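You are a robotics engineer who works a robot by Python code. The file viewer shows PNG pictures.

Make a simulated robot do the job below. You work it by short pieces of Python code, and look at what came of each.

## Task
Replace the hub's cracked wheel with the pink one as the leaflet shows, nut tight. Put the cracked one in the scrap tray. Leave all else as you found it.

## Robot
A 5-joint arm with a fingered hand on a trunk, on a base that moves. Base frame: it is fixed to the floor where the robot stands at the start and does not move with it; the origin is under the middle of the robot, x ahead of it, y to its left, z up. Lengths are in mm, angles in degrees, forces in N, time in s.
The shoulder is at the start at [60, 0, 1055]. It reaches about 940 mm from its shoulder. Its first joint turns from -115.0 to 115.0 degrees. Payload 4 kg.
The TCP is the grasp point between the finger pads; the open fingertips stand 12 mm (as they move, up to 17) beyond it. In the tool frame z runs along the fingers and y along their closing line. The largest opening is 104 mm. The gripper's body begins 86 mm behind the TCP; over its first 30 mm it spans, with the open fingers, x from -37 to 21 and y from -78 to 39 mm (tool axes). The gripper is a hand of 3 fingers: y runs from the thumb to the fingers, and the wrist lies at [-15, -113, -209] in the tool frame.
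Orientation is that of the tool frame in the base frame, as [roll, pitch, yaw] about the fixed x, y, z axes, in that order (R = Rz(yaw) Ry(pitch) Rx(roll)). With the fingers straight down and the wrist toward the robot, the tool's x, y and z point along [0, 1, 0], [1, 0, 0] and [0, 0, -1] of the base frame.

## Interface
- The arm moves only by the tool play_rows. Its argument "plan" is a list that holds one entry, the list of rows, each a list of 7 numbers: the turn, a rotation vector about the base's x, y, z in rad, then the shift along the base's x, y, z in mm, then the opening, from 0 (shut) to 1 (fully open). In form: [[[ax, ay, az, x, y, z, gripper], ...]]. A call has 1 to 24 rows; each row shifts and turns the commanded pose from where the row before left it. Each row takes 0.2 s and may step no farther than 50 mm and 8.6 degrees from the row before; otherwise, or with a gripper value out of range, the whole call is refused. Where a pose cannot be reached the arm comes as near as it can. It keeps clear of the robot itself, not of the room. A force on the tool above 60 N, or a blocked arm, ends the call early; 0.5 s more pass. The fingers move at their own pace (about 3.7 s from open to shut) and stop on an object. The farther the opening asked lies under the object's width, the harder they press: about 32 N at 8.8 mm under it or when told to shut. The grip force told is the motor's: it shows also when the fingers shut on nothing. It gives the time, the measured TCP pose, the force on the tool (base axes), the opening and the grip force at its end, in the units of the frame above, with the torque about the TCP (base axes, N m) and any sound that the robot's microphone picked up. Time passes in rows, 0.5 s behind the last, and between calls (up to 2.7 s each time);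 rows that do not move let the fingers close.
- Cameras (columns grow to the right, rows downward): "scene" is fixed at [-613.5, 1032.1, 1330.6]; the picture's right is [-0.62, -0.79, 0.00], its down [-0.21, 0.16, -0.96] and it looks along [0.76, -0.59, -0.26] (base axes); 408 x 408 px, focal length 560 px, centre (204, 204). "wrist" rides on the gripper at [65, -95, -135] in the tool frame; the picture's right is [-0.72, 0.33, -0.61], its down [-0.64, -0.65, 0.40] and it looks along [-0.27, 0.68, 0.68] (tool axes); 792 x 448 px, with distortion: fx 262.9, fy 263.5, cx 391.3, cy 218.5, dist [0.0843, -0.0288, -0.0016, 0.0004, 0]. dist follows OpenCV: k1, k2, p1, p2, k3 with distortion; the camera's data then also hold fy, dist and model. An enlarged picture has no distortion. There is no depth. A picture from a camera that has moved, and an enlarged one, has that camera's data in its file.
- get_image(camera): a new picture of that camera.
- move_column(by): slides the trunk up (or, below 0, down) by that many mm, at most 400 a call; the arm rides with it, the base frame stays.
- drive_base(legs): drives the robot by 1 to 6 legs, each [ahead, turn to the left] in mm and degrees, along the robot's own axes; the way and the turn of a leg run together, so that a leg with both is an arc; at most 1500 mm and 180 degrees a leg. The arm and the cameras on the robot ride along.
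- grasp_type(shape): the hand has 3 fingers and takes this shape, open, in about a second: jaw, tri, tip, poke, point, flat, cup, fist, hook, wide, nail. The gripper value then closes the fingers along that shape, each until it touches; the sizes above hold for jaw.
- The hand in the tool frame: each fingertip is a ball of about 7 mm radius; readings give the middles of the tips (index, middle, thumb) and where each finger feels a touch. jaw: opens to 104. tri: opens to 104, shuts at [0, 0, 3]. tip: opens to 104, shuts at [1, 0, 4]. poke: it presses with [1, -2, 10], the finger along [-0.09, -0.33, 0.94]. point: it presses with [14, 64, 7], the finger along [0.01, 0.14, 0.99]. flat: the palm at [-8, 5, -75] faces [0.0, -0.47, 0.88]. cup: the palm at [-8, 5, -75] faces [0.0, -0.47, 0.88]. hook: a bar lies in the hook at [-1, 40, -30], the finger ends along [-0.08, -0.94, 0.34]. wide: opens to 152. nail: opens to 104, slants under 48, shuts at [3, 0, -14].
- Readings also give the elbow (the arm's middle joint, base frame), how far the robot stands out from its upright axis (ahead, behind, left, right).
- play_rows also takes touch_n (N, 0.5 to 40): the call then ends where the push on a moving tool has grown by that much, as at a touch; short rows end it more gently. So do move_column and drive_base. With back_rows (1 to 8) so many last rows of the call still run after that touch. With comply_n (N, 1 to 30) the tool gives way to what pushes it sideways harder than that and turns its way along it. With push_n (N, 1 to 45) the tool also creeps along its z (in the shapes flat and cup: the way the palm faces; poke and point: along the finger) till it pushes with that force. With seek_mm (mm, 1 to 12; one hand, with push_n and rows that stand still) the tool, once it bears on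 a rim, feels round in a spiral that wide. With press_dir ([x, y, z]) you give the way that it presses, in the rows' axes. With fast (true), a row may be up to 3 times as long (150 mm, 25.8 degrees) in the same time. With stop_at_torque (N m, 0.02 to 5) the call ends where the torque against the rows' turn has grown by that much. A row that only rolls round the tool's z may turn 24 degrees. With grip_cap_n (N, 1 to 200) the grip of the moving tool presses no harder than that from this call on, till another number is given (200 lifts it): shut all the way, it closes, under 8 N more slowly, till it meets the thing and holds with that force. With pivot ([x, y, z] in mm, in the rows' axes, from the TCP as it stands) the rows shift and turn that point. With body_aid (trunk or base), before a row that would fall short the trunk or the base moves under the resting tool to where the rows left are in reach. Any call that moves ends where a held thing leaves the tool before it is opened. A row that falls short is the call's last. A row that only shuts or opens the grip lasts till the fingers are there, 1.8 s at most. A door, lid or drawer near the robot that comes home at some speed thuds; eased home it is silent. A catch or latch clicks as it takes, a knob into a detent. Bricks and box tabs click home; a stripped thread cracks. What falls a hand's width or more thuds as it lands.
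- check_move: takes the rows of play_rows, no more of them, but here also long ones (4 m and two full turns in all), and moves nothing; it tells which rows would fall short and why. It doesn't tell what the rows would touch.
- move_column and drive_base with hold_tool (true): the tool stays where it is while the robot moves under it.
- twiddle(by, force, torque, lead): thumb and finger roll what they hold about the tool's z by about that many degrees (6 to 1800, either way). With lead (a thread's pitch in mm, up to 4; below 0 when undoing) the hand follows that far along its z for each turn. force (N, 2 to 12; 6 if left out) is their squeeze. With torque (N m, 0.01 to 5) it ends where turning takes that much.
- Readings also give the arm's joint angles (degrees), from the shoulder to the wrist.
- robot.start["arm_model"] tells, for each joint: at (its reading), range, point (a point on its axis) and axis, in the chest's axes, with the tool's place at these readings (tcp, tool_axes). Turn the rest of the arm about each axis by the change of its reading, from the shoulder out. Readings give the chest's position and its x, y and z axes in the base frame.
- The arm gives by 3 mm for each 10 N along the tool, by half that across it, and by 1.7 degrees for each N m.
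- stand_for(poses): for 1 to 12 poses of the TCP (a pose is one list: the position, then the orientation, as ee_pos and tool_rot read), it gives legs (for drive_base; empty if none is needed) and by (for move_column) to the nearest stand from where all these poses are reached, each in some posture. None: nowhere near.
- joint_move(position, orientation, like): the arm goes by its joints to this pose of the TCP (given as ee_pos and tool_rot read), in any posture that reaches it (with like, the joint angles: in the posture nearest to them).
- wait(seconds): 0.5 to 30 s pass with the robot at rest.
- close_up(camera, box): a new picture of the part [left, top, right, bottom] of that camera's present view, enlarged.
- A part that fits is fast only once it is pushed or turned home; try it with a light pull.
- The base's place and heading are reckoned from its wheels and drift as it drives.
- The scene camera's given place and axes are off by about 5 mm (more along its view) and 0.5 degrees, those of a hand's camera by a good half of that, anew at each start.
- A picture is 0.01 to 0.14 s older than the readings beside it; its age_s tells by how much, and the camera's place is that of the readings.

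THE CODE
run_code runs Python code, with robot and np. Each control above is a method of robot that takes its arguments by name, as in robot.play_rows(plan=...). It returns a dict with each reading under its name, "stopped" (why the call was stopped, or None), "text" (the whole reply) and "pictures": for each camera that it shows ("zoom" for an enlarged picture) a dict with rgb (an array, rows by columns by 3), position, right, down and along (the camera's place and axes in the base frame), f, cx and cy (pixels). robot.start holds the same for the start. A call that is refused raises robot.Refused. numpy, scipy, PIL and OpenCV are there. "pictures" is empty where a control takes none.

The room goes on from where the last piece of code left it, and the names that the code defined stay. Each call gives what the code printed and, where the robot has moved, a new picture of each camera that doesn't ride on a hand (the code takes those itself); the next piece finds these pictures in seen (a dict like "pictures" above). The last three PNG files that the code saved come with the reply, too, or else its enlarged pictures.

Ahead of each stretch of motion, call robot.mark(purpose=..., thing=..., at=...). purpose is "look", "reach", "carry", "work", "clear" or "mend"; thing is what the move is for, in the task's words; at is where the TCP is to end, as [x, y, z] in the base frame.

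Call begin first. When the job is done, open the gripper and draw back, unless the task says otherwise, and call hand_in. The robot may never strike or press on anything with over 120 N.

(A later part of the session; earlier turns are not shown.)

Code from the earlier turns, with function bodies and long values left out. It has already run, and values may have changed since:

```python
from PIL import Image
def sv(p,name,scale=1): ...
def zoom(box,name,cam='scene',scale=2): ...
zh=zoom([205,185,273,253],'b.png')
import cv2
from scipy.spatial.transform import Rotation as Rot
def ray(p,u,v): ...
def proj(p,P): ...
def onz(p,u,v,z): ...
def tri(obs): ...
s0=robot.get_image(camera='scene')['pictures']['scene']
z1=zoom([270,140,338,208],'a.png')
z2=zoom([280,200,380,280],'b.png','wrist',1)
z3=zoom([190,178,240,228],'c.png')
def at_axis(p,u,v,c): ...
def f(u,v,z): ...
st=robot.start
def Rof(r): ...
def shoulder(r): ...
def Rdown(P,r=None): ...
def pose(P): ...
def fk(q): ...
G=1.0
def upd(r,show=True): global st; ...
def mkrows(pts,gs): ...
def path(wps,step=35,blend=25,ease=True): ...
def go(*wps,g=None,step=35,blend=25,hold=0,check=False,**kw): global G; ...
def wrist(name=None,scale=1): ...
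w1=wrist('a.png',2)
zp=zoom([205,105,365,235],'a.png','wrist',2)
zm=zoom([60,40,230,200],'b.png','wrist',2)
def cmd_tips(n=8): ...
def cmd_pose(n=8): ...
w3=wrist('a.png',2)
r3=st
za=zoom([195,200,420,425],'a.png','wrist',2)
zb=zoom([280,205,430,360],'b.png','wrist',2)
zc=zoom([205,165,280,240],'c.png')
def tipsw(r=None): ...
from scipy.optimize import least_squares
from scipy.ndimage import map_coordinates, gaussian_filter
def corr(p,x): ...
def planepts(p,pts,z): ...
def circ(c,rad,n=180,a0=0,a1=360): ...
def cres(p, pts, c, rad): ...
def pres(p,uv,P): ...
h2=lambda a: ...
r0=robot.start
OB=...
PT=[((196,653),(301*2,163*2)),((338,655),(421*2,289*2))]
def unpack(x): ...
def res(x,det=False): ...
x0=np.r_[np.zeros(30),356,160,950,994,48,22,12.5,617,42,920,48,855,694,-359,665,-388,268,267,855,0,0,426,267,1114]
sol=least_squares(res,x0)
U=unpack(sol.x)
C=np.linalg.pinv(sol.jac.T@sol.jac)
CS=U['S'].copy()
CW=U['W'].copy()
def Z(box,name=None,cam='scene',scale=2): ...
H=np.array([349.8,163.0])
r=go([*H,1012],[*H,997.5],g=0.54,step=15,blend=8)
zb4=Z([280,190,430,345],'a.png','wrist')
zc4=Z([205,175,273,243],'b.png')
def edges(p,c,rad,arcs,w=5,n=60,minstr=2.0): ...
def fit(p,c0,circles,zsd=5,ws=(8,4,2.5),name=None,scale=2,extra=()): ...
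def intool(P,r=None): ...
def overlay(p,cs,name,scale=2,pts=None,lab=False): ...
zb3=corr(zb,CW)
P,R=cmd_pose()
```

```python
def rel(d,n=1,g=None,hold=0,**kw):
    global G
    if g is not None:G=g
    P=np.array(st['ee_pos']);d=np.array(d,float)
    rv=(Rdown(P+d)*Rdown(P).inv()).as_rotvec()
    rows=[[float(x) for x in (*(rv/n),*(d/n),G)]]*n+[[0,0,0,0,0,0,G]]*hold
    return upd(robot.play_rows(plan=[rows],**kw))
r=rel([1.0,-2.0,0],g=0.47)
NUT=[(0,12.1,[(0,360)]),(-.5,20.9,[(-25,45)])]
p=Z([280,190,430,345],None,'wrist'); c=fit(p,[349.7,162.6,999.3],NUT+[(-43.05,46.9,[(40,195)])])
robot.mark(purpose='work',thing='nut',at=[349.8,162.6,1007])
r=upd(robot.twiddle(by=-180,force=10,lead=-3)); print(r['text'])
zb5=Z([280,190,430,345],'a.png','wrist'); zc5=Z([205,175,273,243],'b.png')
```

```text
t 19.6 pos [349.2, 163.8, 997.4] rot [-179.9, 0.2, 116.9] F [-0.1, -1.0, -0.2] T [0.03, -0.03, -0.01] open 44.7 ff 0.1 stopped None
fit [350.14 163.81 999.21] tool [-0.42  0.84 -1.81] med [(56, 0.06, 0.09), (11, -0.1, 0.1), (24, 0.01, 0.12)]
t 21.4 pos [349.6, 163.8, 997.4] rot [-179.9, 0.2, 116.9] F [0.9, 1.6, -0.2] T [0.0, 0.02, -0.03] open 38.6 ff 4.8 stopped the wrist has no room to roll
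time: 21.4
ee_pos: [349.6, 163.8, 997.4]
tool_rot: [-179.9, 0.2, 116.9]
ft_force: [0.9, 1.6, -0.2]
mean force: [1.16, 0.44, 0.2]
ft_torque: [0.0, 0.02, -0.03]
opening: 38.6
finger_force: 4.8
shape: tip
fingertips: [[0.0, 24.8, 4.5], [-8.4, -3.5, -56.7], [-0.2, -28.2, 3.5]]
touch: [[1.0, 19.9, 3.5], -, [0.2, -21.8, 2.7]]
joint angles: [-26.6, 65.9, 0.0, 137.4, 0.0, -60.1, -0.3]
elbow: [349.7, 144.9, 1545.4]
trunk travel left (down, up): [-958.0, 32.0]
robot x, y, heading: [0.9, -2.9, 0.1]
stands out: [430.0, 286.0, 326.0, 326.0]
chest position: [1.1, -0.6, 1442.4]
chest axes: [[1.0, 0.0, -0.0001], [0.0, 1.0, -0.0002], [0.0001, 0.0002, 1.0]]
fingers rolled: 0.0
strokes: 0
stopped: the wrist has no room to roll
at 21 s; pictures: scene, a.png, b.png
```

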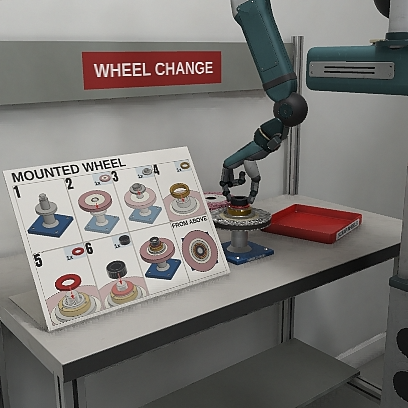

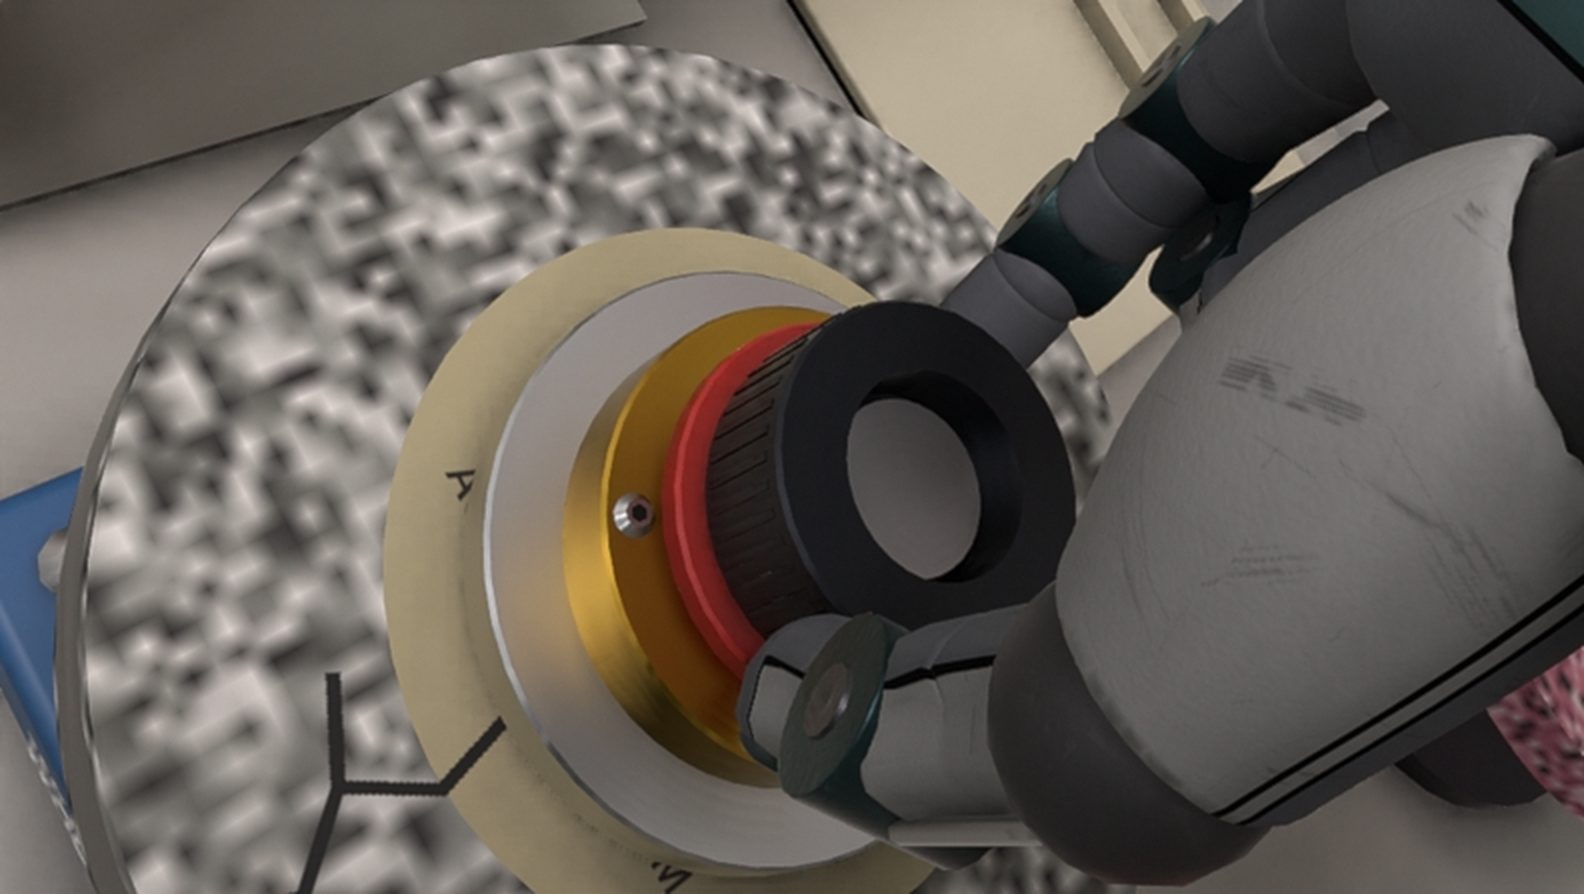

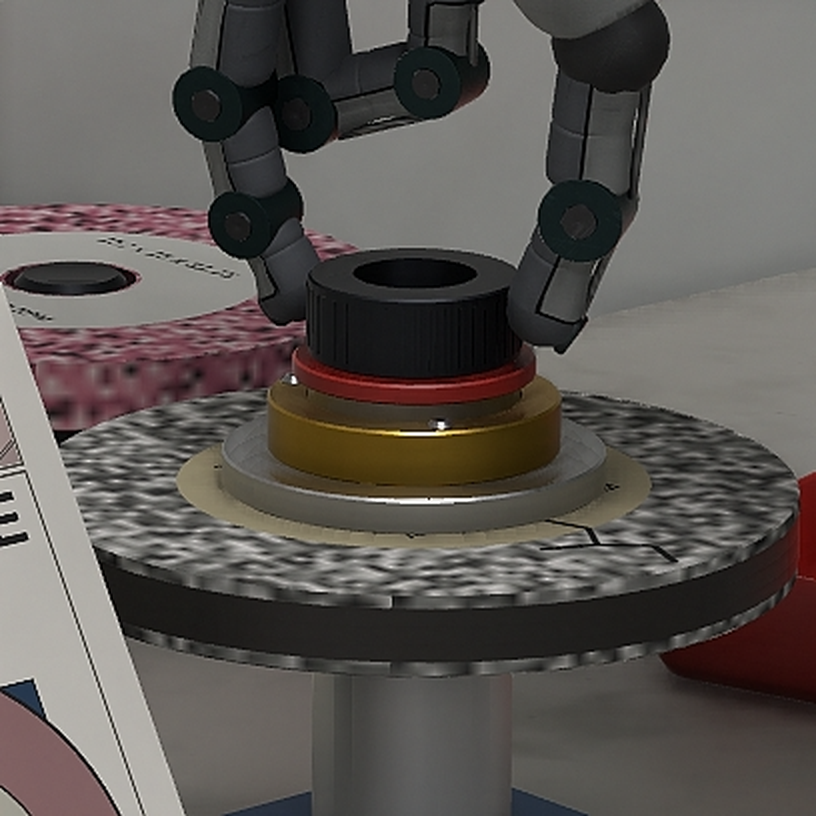

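```python
robot.mark(purpose='work',thing='nut',at=[349.6,163.5,997.4])
try:
    r=upd(robot.twiddle(by=-60,force=12)); print(r['text'])
except robot.Refused as e: print('refused',e)
zb5=Z([280,190,430,345],'a.png','wrist'); zc5=Z([205,175,273,243],'b.png')
```

```text
t 30.3 pos [349.3, 164.0, 997.1] rot [-179.9, 0.2, 116.9] F [-0.7, 0.2, -0.2] T [-0.01, -0.03, 0.02] open 47.3 ff 0.2 stopped None
time: 30.3
ee_pos: [349.3, 164.0, 997.1]
tool_rot: [-179.9, 0.2, 116.9]
ft_force: [-0.7, 0.2, -0.2]
ft_torque: [-0.01, -0.03, 0.02]
opening: 47.3
finger_force: 0.2
shape: tip
fingertips: [[-0.1, 30.6, 4.0], [-8.9, -2.9, -49.9], [1.3, -31.9, 2.4]]
joint angles: [-26.7, 65.9, 0.0, 137.3, 0.0, -60.1, -0.3]
elbow: [347.9, 149.2, 1545.1]
trunk travel left (down, up): [-958.0, 32.0]
robot x, y, heading: [0.9, -2.9, 0.1]
stands out: [430.0, 286.0, 326.0, 326.0]
chest position: [1.0, -0.7, 1442.4]
chest axes: [[1.0, -0.0001, 0.0], [0.0001, 1.0, -0.0001], [0.0, 0.0001, 1.0]]
fingers rolled: -61.0
strokes: 4
at 30 s; pictures: scene, a.png, b.png
```

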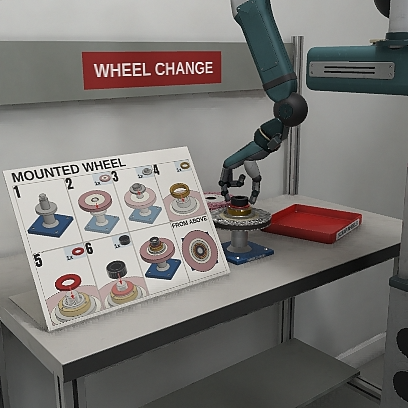

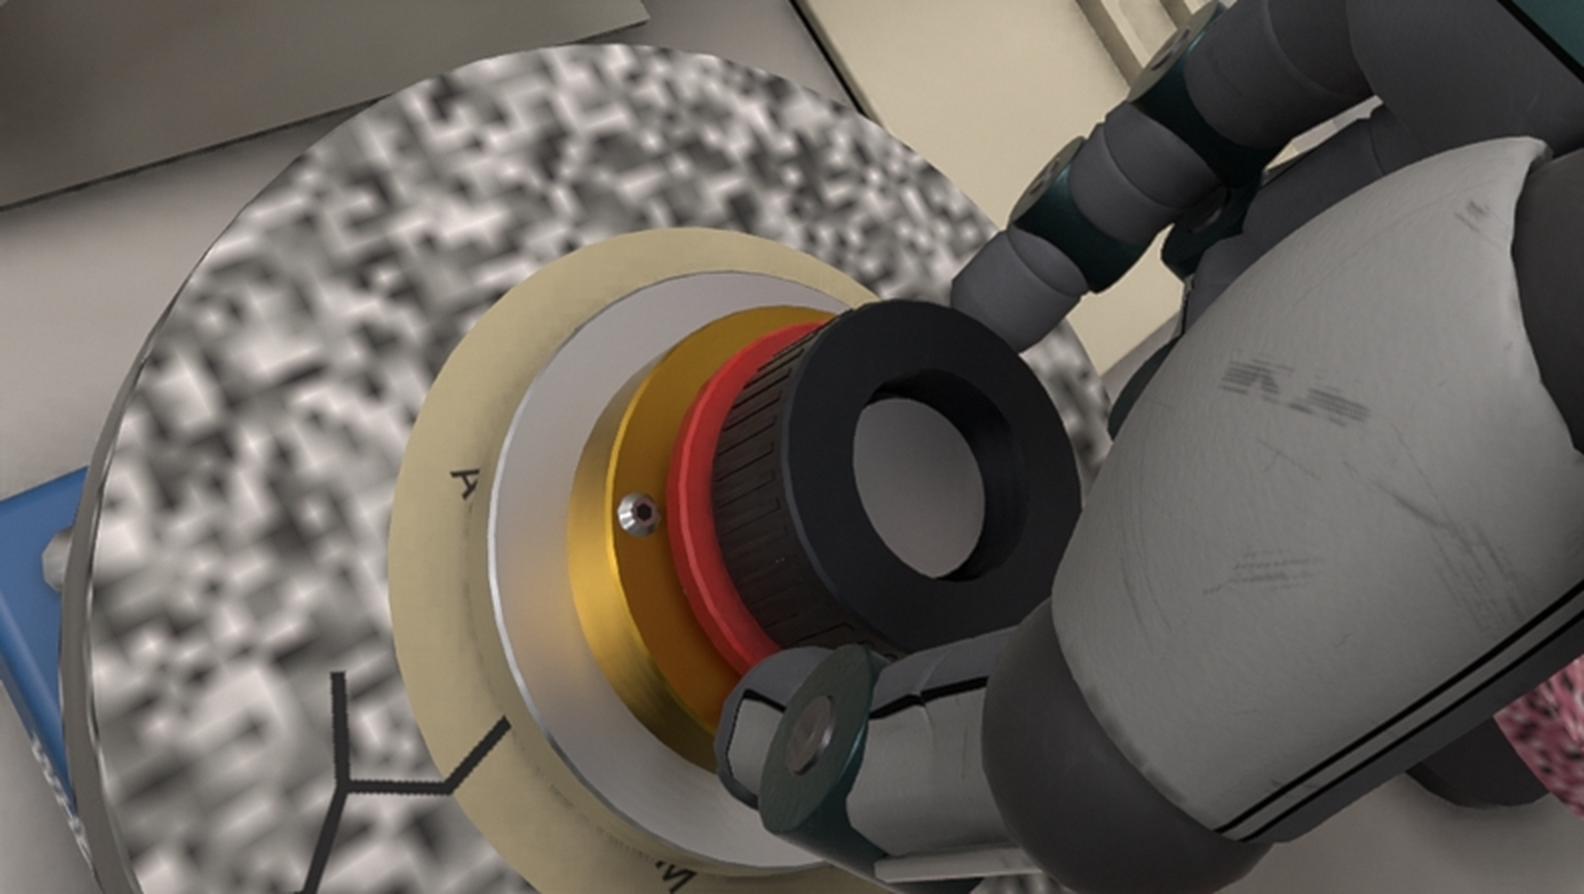

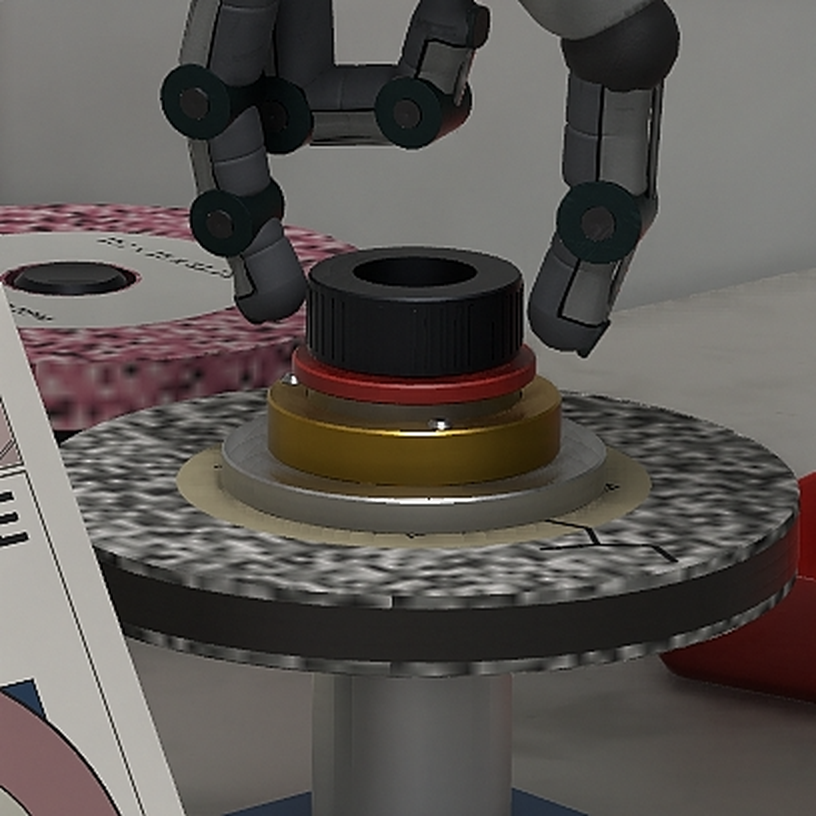

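```python
def nutz(p,z0,ws=(5,3,2)):
    c=np.array([349.8,163.0,z0]);n=np.array([0.617,0.787,0])
    cs=[(0,12.1,[(0,360)]),(-.4,20.9,[(-90,10)])]
    for w in ws:
        E=[edges(p,c+[0,0,dz],rad,arcs,w,n=120,minstr=1.5) for dz,rad,arcs in cs]
        s=least_squares(lambda x:np.concatenate([cres(p,e,c+n*x[0]+[0,0,dz+x[1]],rad)/.2 for e,(dz,rad,_) in zip(E,cs)]),[0,0],loss='cauchy')
        c=c+n*s.x[0]+[0,0,s.x[1]]
    return c
print(nutz(zc4,999.4),nutz(zc5,999.7))
tot=-61
r=upd(robot.twiddle(by=-180,force=8)); print(r['fingers rolled'],r['strokes']); tot+=r['fingers rolled']
zc6=Z([205,175,273,243],'b.png'); print(nutz(zc6,1001))
zb6=Z([280,190,430,345],'a.png','wrist')
```

```text
[349.78 162.97 999.19] [349.78 162.97 999.48]
t 47.2 pos [349.3, 164.0, 997.2] rot [-179.9, 0.2, 116.9] F [-0.6, 0.4, 0.7] T [0.01, 0.0, 0.03] open 45.8 ff 0.1 stopped None
-180.0 7
[ 349.77  162.97 1000.5 ]
at 47 s; pictures: scene, b.png, a.png
```

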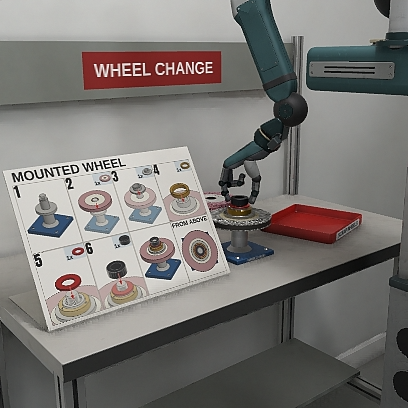

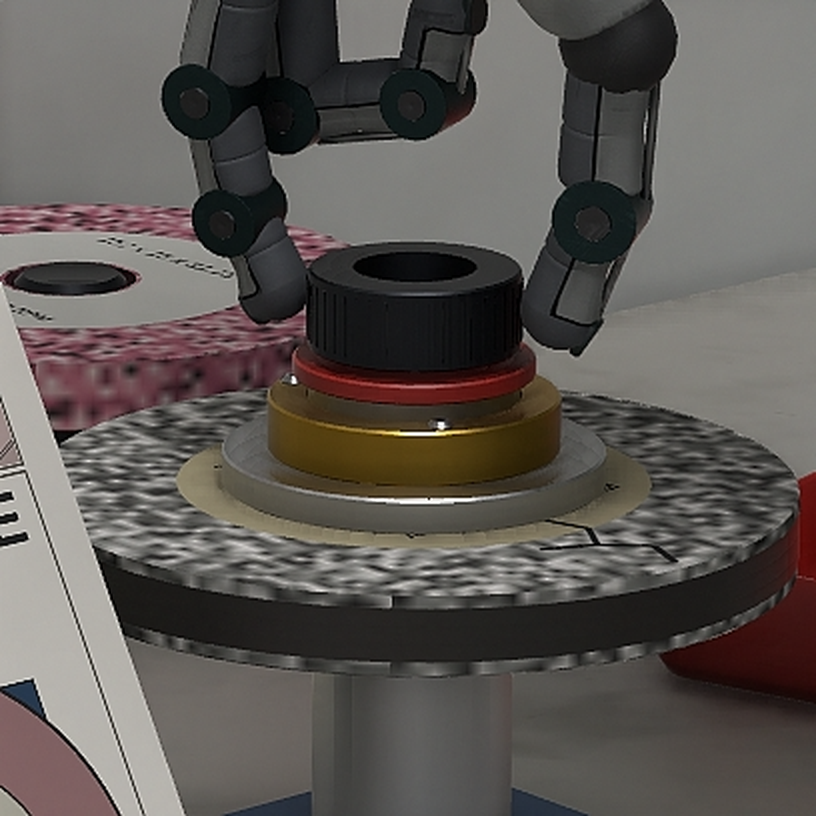

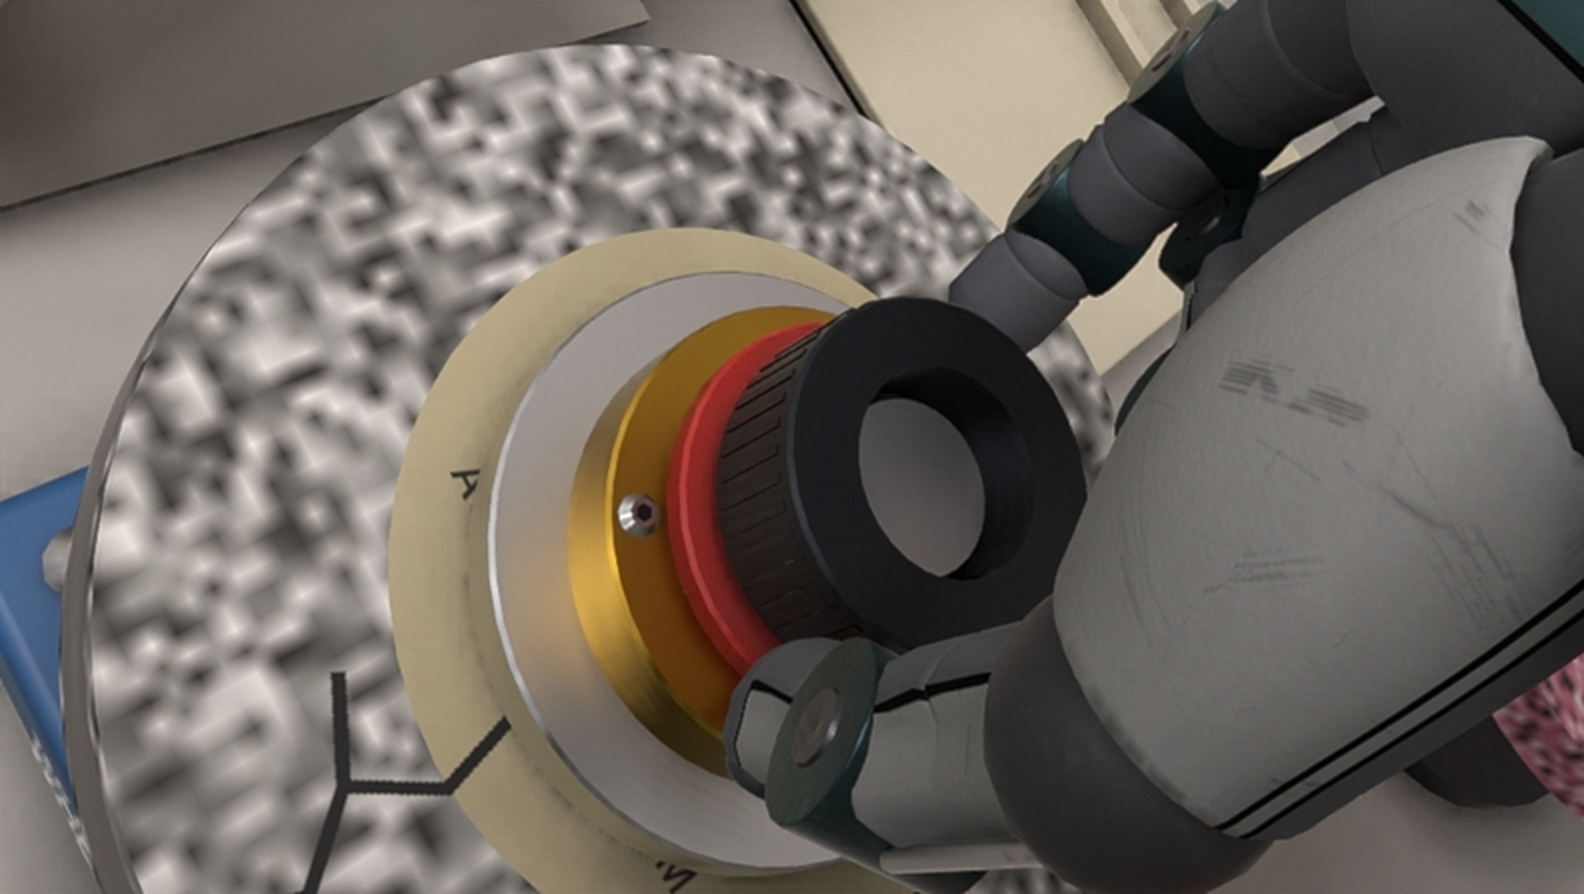

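```python
cn=fit(zb6,[349.8,163.6,1000.5],NUT+[(-44.35,46.9,[(40,195)])])
pts=h2([(890,398),(925,404),(960,437),(982,485),(984,530),(970,563)])
s=least_squares(lambda x:cres(zb6,pts,np.r_[cn[:2],x[0]],x[1]),[993,11]);print('spindle top',s.x,s.fun)
zn=1000.5
for i in range(2):
    r=upd(robot.twiddle(by=-300,force=8)); print(r['fingers rolled'],r['strokes']); tot+=r['fingers rolled']
    zc6=Z([205,175,273,243],'b.png'); c=nutz(zc6,zn+1.6);zn=c[2];print(tot,c)
zb6=Z([280,190,430,345],'a.png','wrist')
```

```text
fit [ 350.28  163.7  1000.55] tool [-0.73  0.73 -3.35] med [(55, 0.08, 0.1), (11, -0.09, 0.09), (23, 0.02, 0.05)]
spindle top [992.2   11.25] [-0.28  0.01 -0.18 -0.03  0.22  0.25]
t 70.0 pos [349.3, 164.0, 997.1] rot [-179.9, 0.2, 116.9] F [-0.3, -0.3, -0.2] T [-0.03, 0.02, -0.04] open 46.4 ff 0.0 stopped None
-298.0 10
-539.0 [ 349.79  162.98 1002.24]
t 92.8 pos [349.3, 164.0, 997.1] rot [-179.9, 0.2, 116.9] F [0.5, 0.1, 0.2] T [0.02, 0.04, -0.05] open 46.2 ff 0.0 stopped None
-299.0 10
-838.0 [ 349.79  162.99 1003.99]
at 93 s; pictures: scene, b.png, a.png
```

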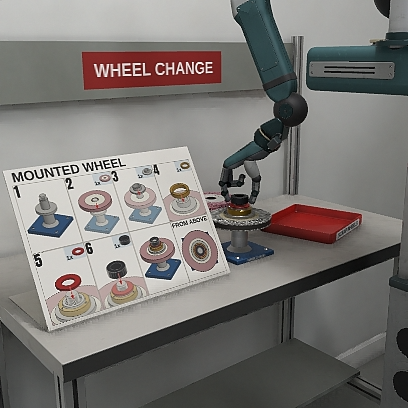

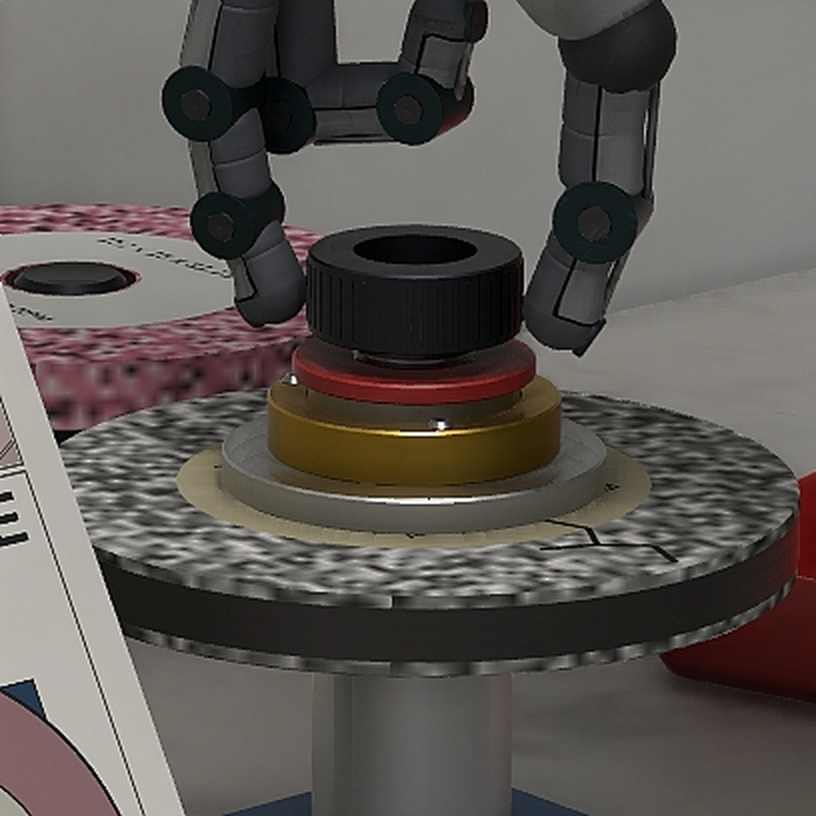

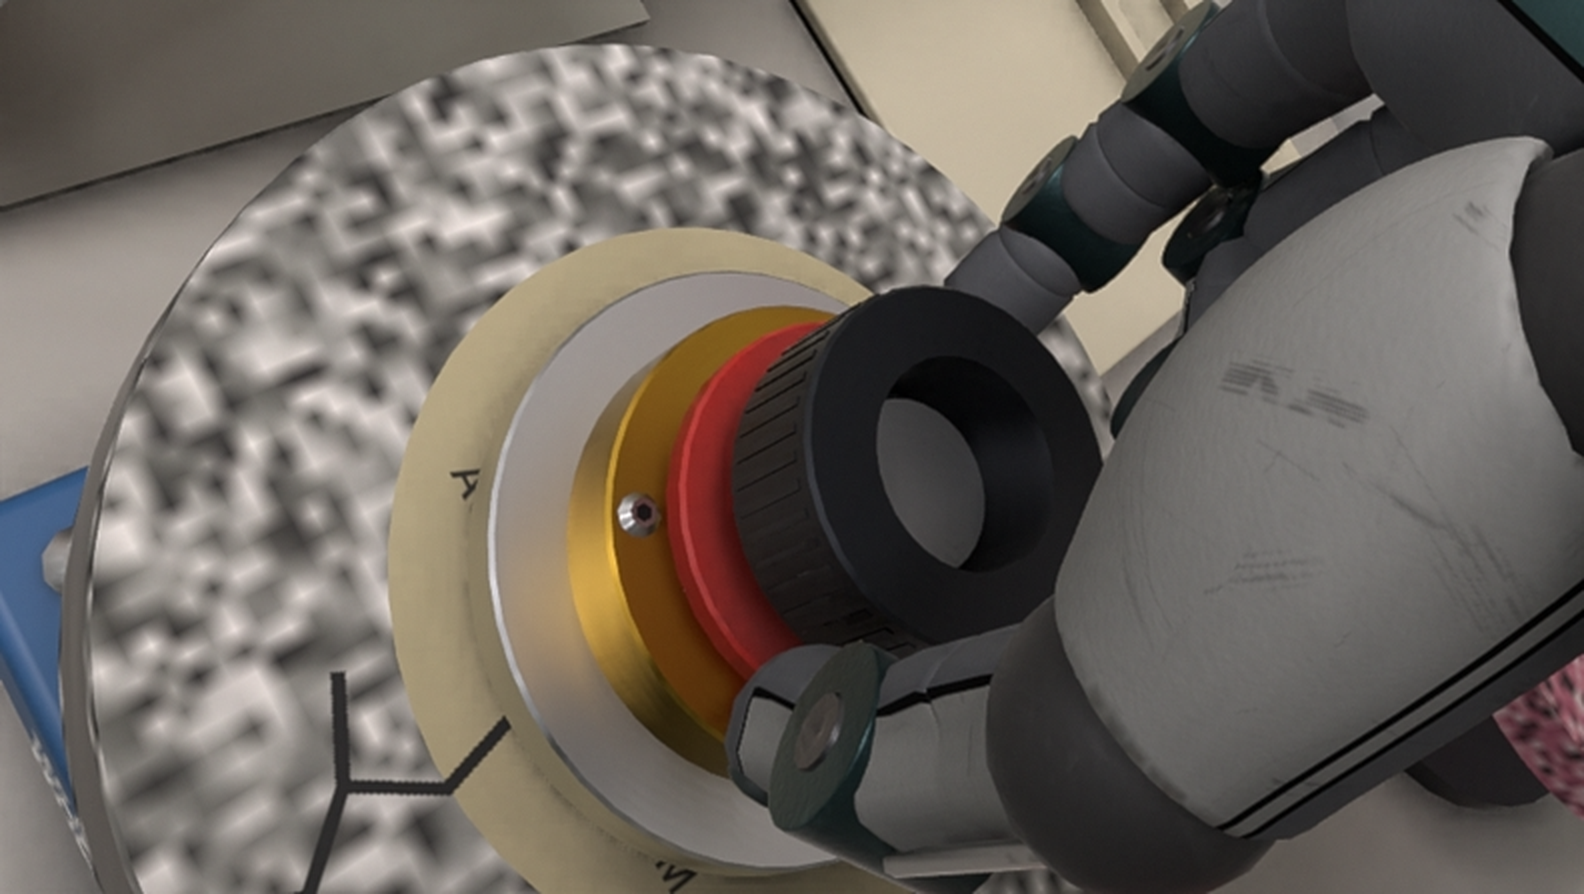

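```python
r=rel([0,0,4.0],g=0.45)
r=upd(robot.twiddle(by=-360,force=6,lead=-2)); print(r['text'])
tot+=r['fingers rolled']
if r['strokes']==0:
    r=upd(robot.twiddle(by=-180,force=6)); print(r['fingers rolled'],r['strokes']); tot+=r['fingers rolled']
zc6=Z([205,175,273,243],'b.png'); c=nutz(zc6,999.19-tot/360*2.06);zn=c[2];print(tot,c,999.19-tot/360*2.06)
zb6=Z([280,190,430,345],'a.png','wrist')
```

```text
t 93.3 pos [350.6, 163.6, 1001.9] rot [-179.9, 0.1, 116.9] F [-0.2, -0.7, -0.2] T [0.02, 0.02, 0.04] open 46.5 ff 0.0 stopped None
t 95.0 pos [351.1, 163.6, 1001.4] rot [-179.8, 0.2, 116.9] F [0.0, -0.2, 0.5] T [-0.01, 0.0, -0.04] open 35.5 ff 5.8 stopped the wrist has no room to roll
time: 95.0
ee_pos: [351.1, 163.6, 1001.4]
tool_rot: [-179.8, 0.2, 116.9]
ft_force: [0.0, -0.2, 0.5]
mean force: [0.45, 0.0, -0.08]
ft_torque: [-0.01, 0.0, -0.04]
opening: 35.5
finger_force: 5.8
shape: tip
fingertips: [[-0.2, 23.9, 3.7], [-7.7, -4.1, -57.1], [0.3, -27.8, 3.2]]
touch: [[0.6, 19.5, 4.3], -, [0.1, -20.8, 3.5]]
joint angles: [-26.7, 65.2, 0.0, 137.8, 0.0, -59.8, -0.3]
elbow: [349.2, 144.0, 1551.1]
trunk travel left (down, up): [-958.0, 32.0]
robot x, y, heading: [0.9, -2.9, 0.1]
stands out: [429.0, 286.0, 326.0, 326.0]
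chest position: [1.1, -0.7, 1442.4]
chest axes: [[1.0, 0.0, -0.0001], [0.0, 1.0, -0.0001], [0.0001, 0.0001, 1.0]]
fingers rolled: 0.0
strokes: 0
stopped: the wrist has no room to roll
t 109.7 pos [351.1, 163.6, 1001.9] rot [-179.9, 0.2, 116.9] F [0.2, -0.3, -0.3] T [-0.02, 0.04, 0.02] open 45.1 ff 0.1 stopped None
-179.0 7
-1017.0 [ 349.78  162.98 1005.01] 1005.0095
at 110 s; pictures: scene, b.png, a.png
```

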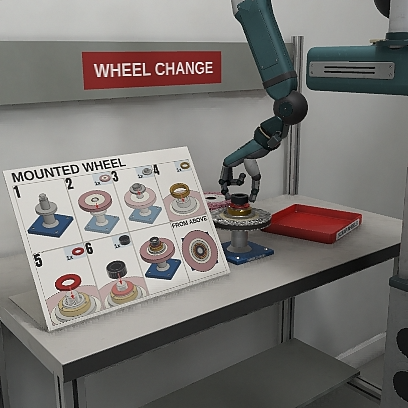

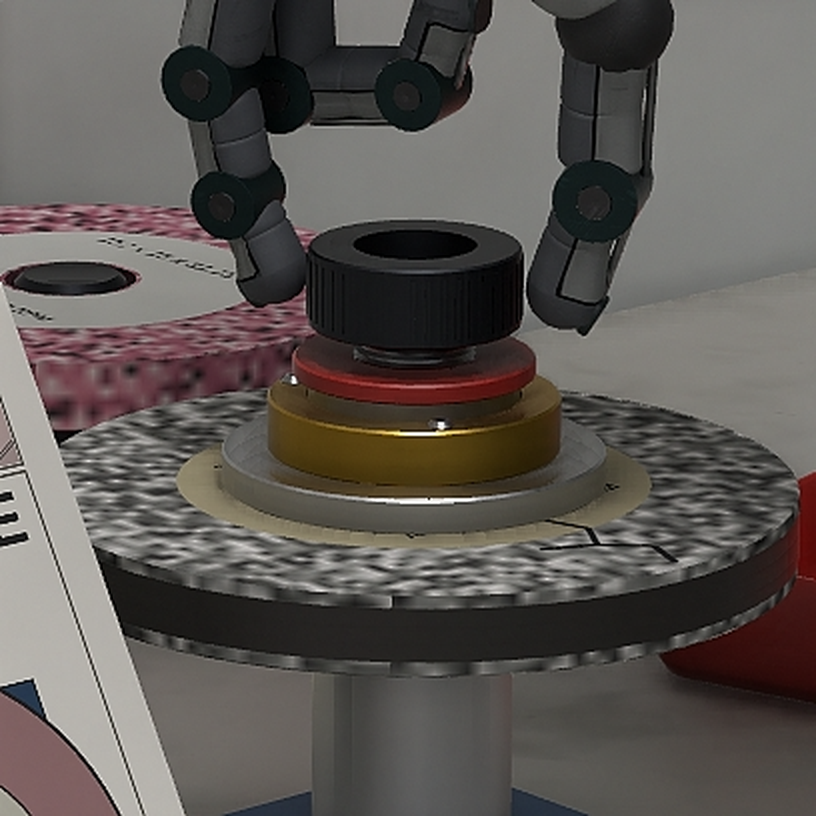

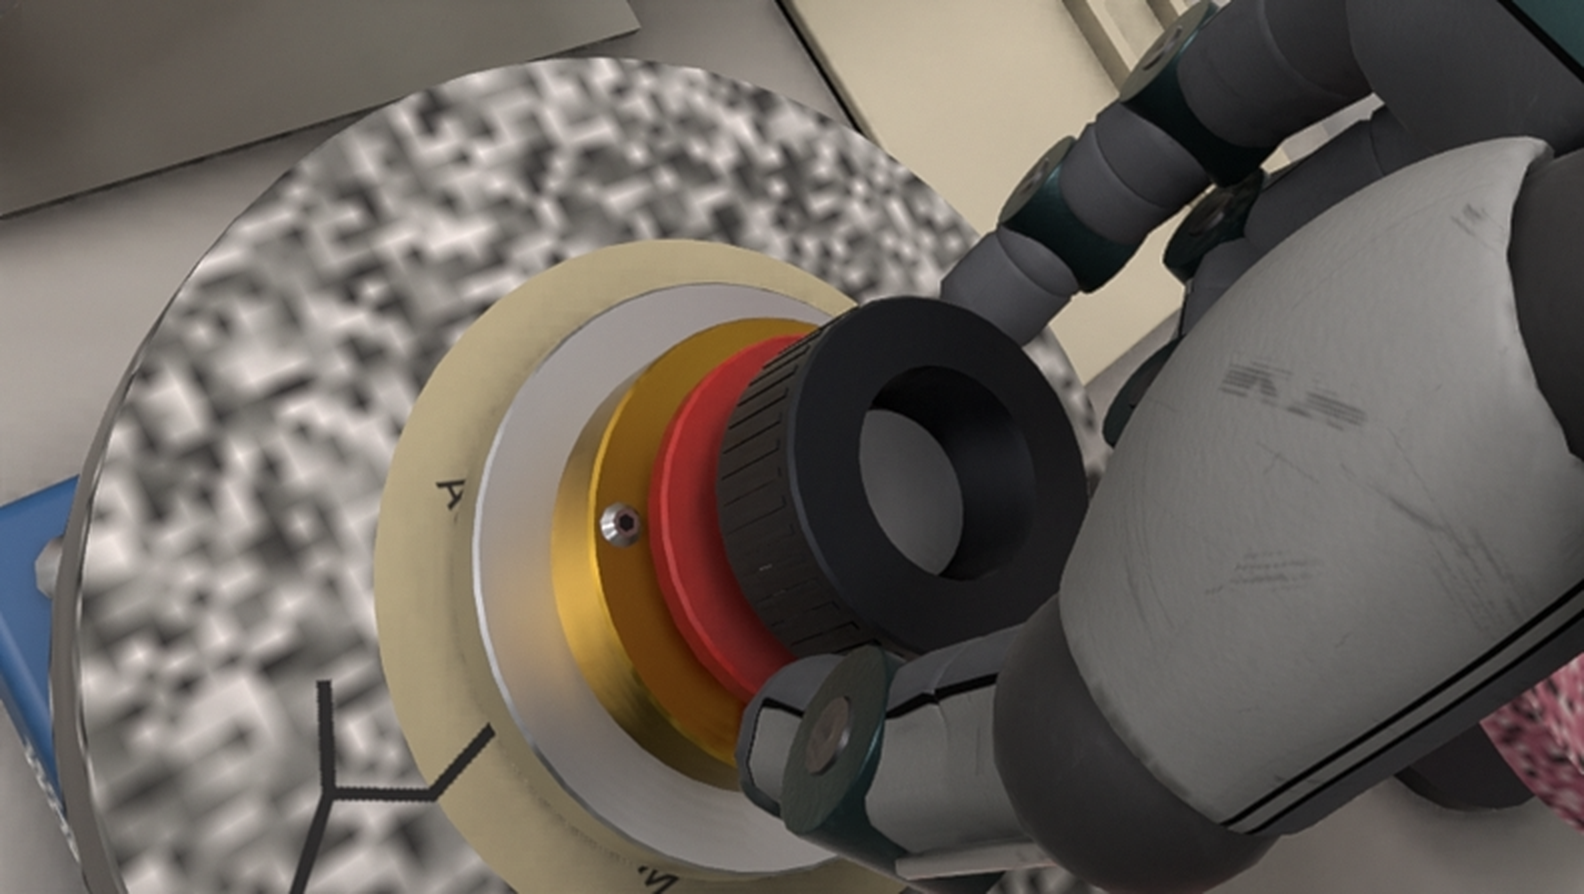

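```python
for i in range(4):
    r=upd(robot.twiddle(by=-115,force=6)); print(r['fingers rolled'],r['strokes'], r.get('sound')); tot+=r['fingers rolled']
    ze=999.19-tot/360*2.06
    zc6=Z([205,175,273,243],'b.png'); c=nutz(zc6,ze);zn=c[2];print(tot,c,ze)
    if r['stopped'] or abs(zn-ze)>0.2 or abs(c[0]-349.78)>0.15 or r['opening']<42: break
print(r['text'])
zb6=Z([280,190,430,345],'a.png','wrist')
```

```text
t 124.5 pos [351.1, 163.6, 1001.9] rot [-179.9, 0.2, 116.9] F [0.3, 1.0, 0.3] T [-0.01, -0.01, 0.01] open 46.1 ff 0.0 stopped None
-114.0 6 None
-1131.0 [ 349.78  162.97 1005.67] 1005.6618333333333
t 137.5 pos [351.1, 163.6, 1001.9] rot [-179.9, 0.2, 116.9] F [0.2, 0.7, -0.9] T [-0.01, -0.01, -0.02] open 45.7 ff 0.1 stopped None
-112.0 5 None
-1243.0 [ 349.78  162.97 1006.28] 1006.3027222222223
t 150.3 pos [351.1, 163.5, 1001.9] rot [-179.9, 0.2, 116.9] F [0.4, -0.1, 0.0] T [0.01, 0.0, 0.03] open 45.8 ff 0.1 stopped None
-116.0 5 None
-1359.0 [ 349.71  162.88 1006.79] 1006.9665000000001
t 163.1 pos [351.1, 163.6, 1001.9] rot [-179.9, 0.2, 116.9] F [-0.2, -0.5, 0.6] T [0.05, 0.01, 0.01] open 46.3 ff 0.0 stopped None
-115.0 5 None
-1474.0 [ 349.57  162.7  1006.76] 1007.6245555555556
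time: 163.1
ee_pos: [351.1, 163.6, 1001.9]
tool_rot: [-179.9, 0.2, 116.9]
ft_force: [-0.2, -0.5, 0.6]
mean force: [0.03, 0.41, 0.0]
ft_torque: [0.05, 0.01, 0.01]
opening: 46.3
finger_force: 0.0
shape: tip
fingertips: [[1.7, 29.4, 3.7], [-8.2, -2.2, -50.6], [-0.9, -30.9, 3.0]]
joint angles: [-26.7, 65.1, 0.0, 137.9, 0.0, -59.8, -0.3]
elbow: [349.2, 144.0, 1551.1]
trunk travel left (down, up): [-958.0, 32.0]
robot x, y, heading: [0.9, -2.9, 0.1]
stands out: [428.0, 286.0, 326.0, 326.0]
chest position: [0.9, -0.7, 1442.5]
chest axes: [[1.0, -0.0001, 0.0], [0.0001, 1.0, -0.0001], [0.0, 0.0001, 1.0]]
fingers rolled: -115.0
strokes: 5
at 163 s; pictures: scene, b.png, a.png
```

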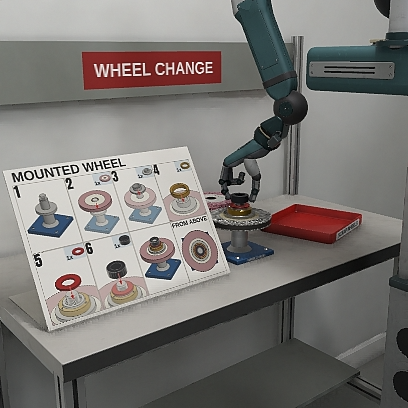

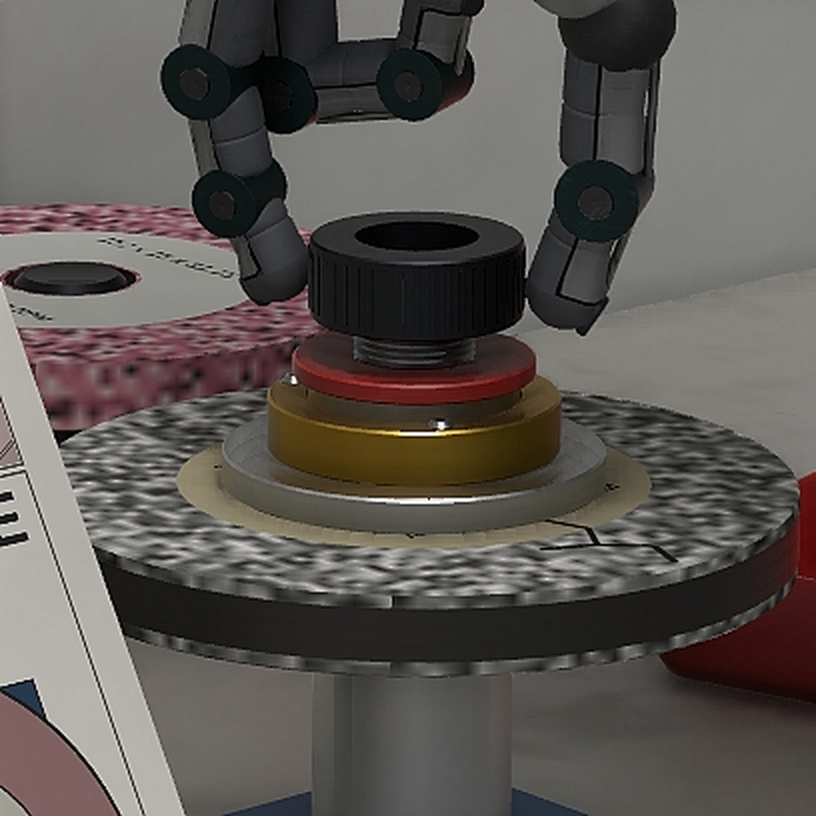

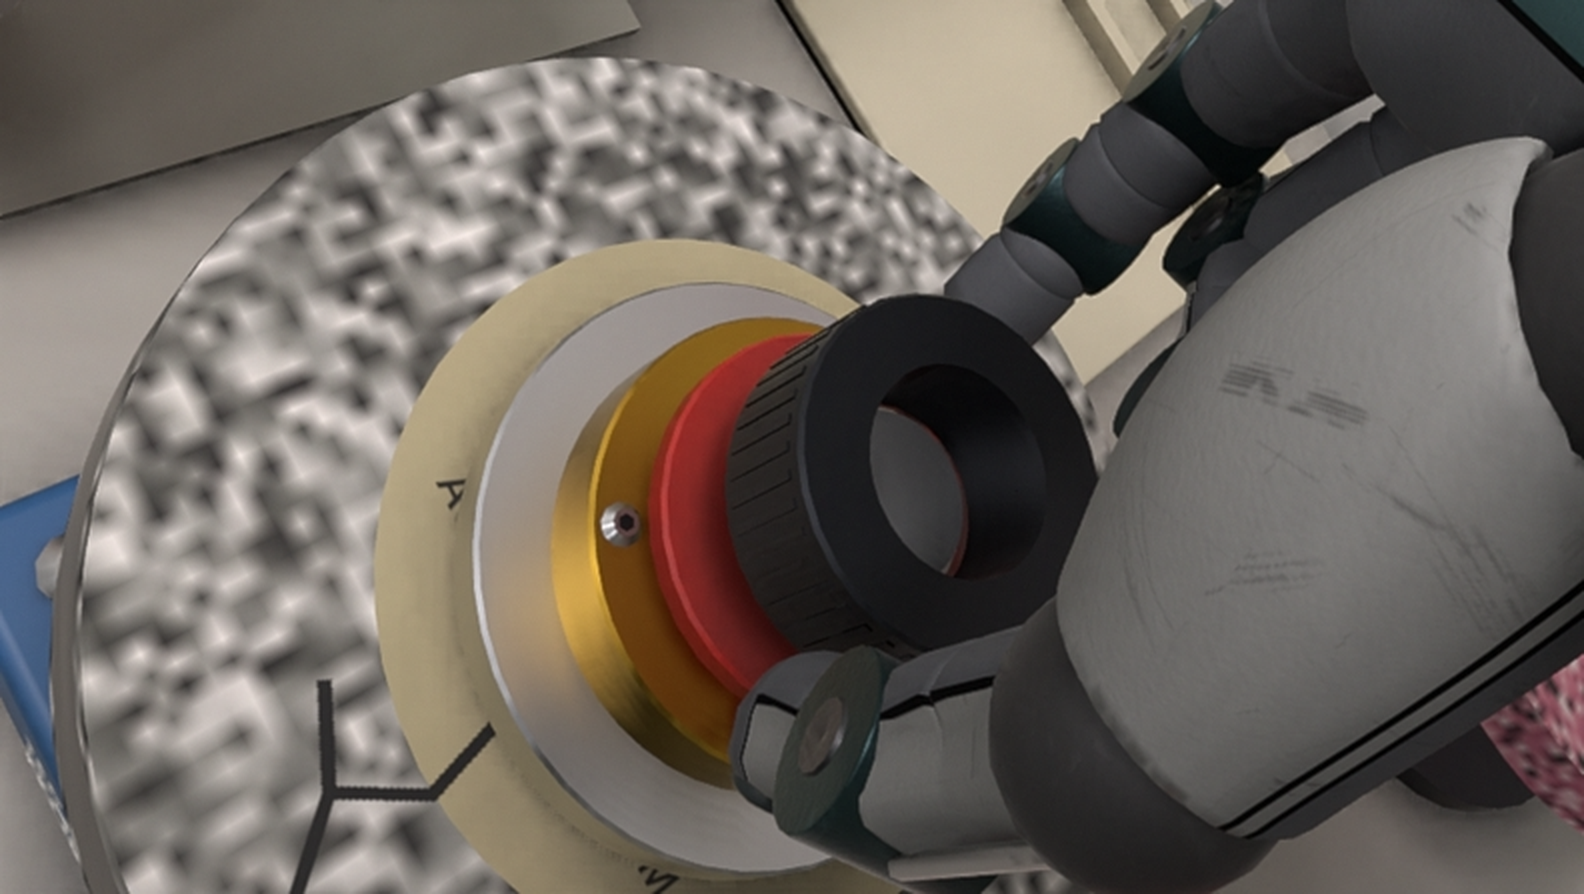

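```python
W1=corr(w1,CW+U['n1']);W3=corr(w3,CW+U['n3']);ZM=corr(zm,CW+U['n1'])
print('mat',[onz(ZM,u/2,v/2,862) for u,v in [(705,862),(1170,425)]],onz(W3,712/2,221/2,862),onz(W3,598/2,263/2,862))
print('rail tops',tri([(ZM,486/2,209/2),(W3,775/2,377/2)]),tri([(ZM,635/2,131/2),(W3,799/2,369/2)]))
print([onz(ZM,u/2,v/2,870) for u,v in [(486,209),(935,474),(635,131),(1040,386)]])
print('leaflet back',onz(W3,626/2,405/2,860))
zt_=Z([255,180,375,270],'a.png')
for P in ([225,50,872],[225,-45,872],[330,40,872],[540,185,875],[615,220,880],[590,310,880]):
    print(P); go([350,163,1030],[P[0],P[1],1030],P,check=True,step=28)
```

```text
mat [array([505.34, 149.1 , 862.  ]), array([654.28, 158.19, 862.  ])] [637.77 414.63 862.  ] [492.13 379.18 862.  ]
rail tops (array([591.07, 251.41, 873.09]), [2.03, 2.03]) (array([623.6 , 250.58, 875.92]), [2.88, 2.88])
[array([594.91, 255.46, 870.  ]), array([599.63, 175.37, 870.  ]), array([630.91, 257.34, 870.  ]), array([635.38, 177.55, 870.  ])]
leaflet back [452.09 270.41 860.  ]
[225, 50, 872]
would fall short: row 4, 5, 6, 7 (row 4: joint 3 at its end (1 is at the shoulder); short by 25.0 mm and 1.0 degrees; another posture of the arm reaches the last pose; with body_aid the robot looks for a place from which the rows are in reach)
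fingertips at the last pose, as now bent (base frame): [[253.0, 56.0, 868.0], [223.0, 40.0, 923.0], [194.0, 41.0, 869.0]]
[225, -45, 872]
would fall short: row 4, 5, 6, 7, 8, 9, 10 (row 4: joint 3 at its end (1 is at the shoulder); short by 24.0 mm and 3.0 degrees; another posture of the arm reaches the last pose; with body_aid the robot looks for a place from which the rows are in reach)
fingertips at the last pose, as now bent (base frame): [[252.0, -55.0, 868.0], [219.0, -53.0, 922.0], [195.0, -36.0, 869.0]]
[330, 40, 872]
would fall short: row 5 (row 5: joint 3 at its end (1 is at the shoulder); short by 10.0 mm and 2.0 degrees; another posture of the arm reaches the last pose; with body_aid the robot looks for a place from which the rows are in reach)
fingertips at the last pose, as now bent (base frame): [[358.0, 43.0, 868.0], [327.0, 31.0, 922.0], [299.0, 35.0, 869.0]]
[540, 185, 875]
every row is in reach
fingertips at the last pose, as now bent (base frame): [[566.0, 195.0, 871.0], [539.0, 175.0, 925.0], [510.0, 173.0, 872.0]]
[615, 220, 880]
every row is in reach
fingertips at the last pose, as now bent (base frame): [[641.0, 230.0, 876.0], [614.0, 210.0, 931.0], [586.0, 207.0, 877.0]]
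[590, 310, 880]
every row is in reach
fingertips at the last pose, as now bent (base frame): [[614.0, 324.0, 875.0], [591.0, 301.0, 930.0], [563.0, 293.0, 876.0]]
at 163 s; pictures: scene, a.png
```

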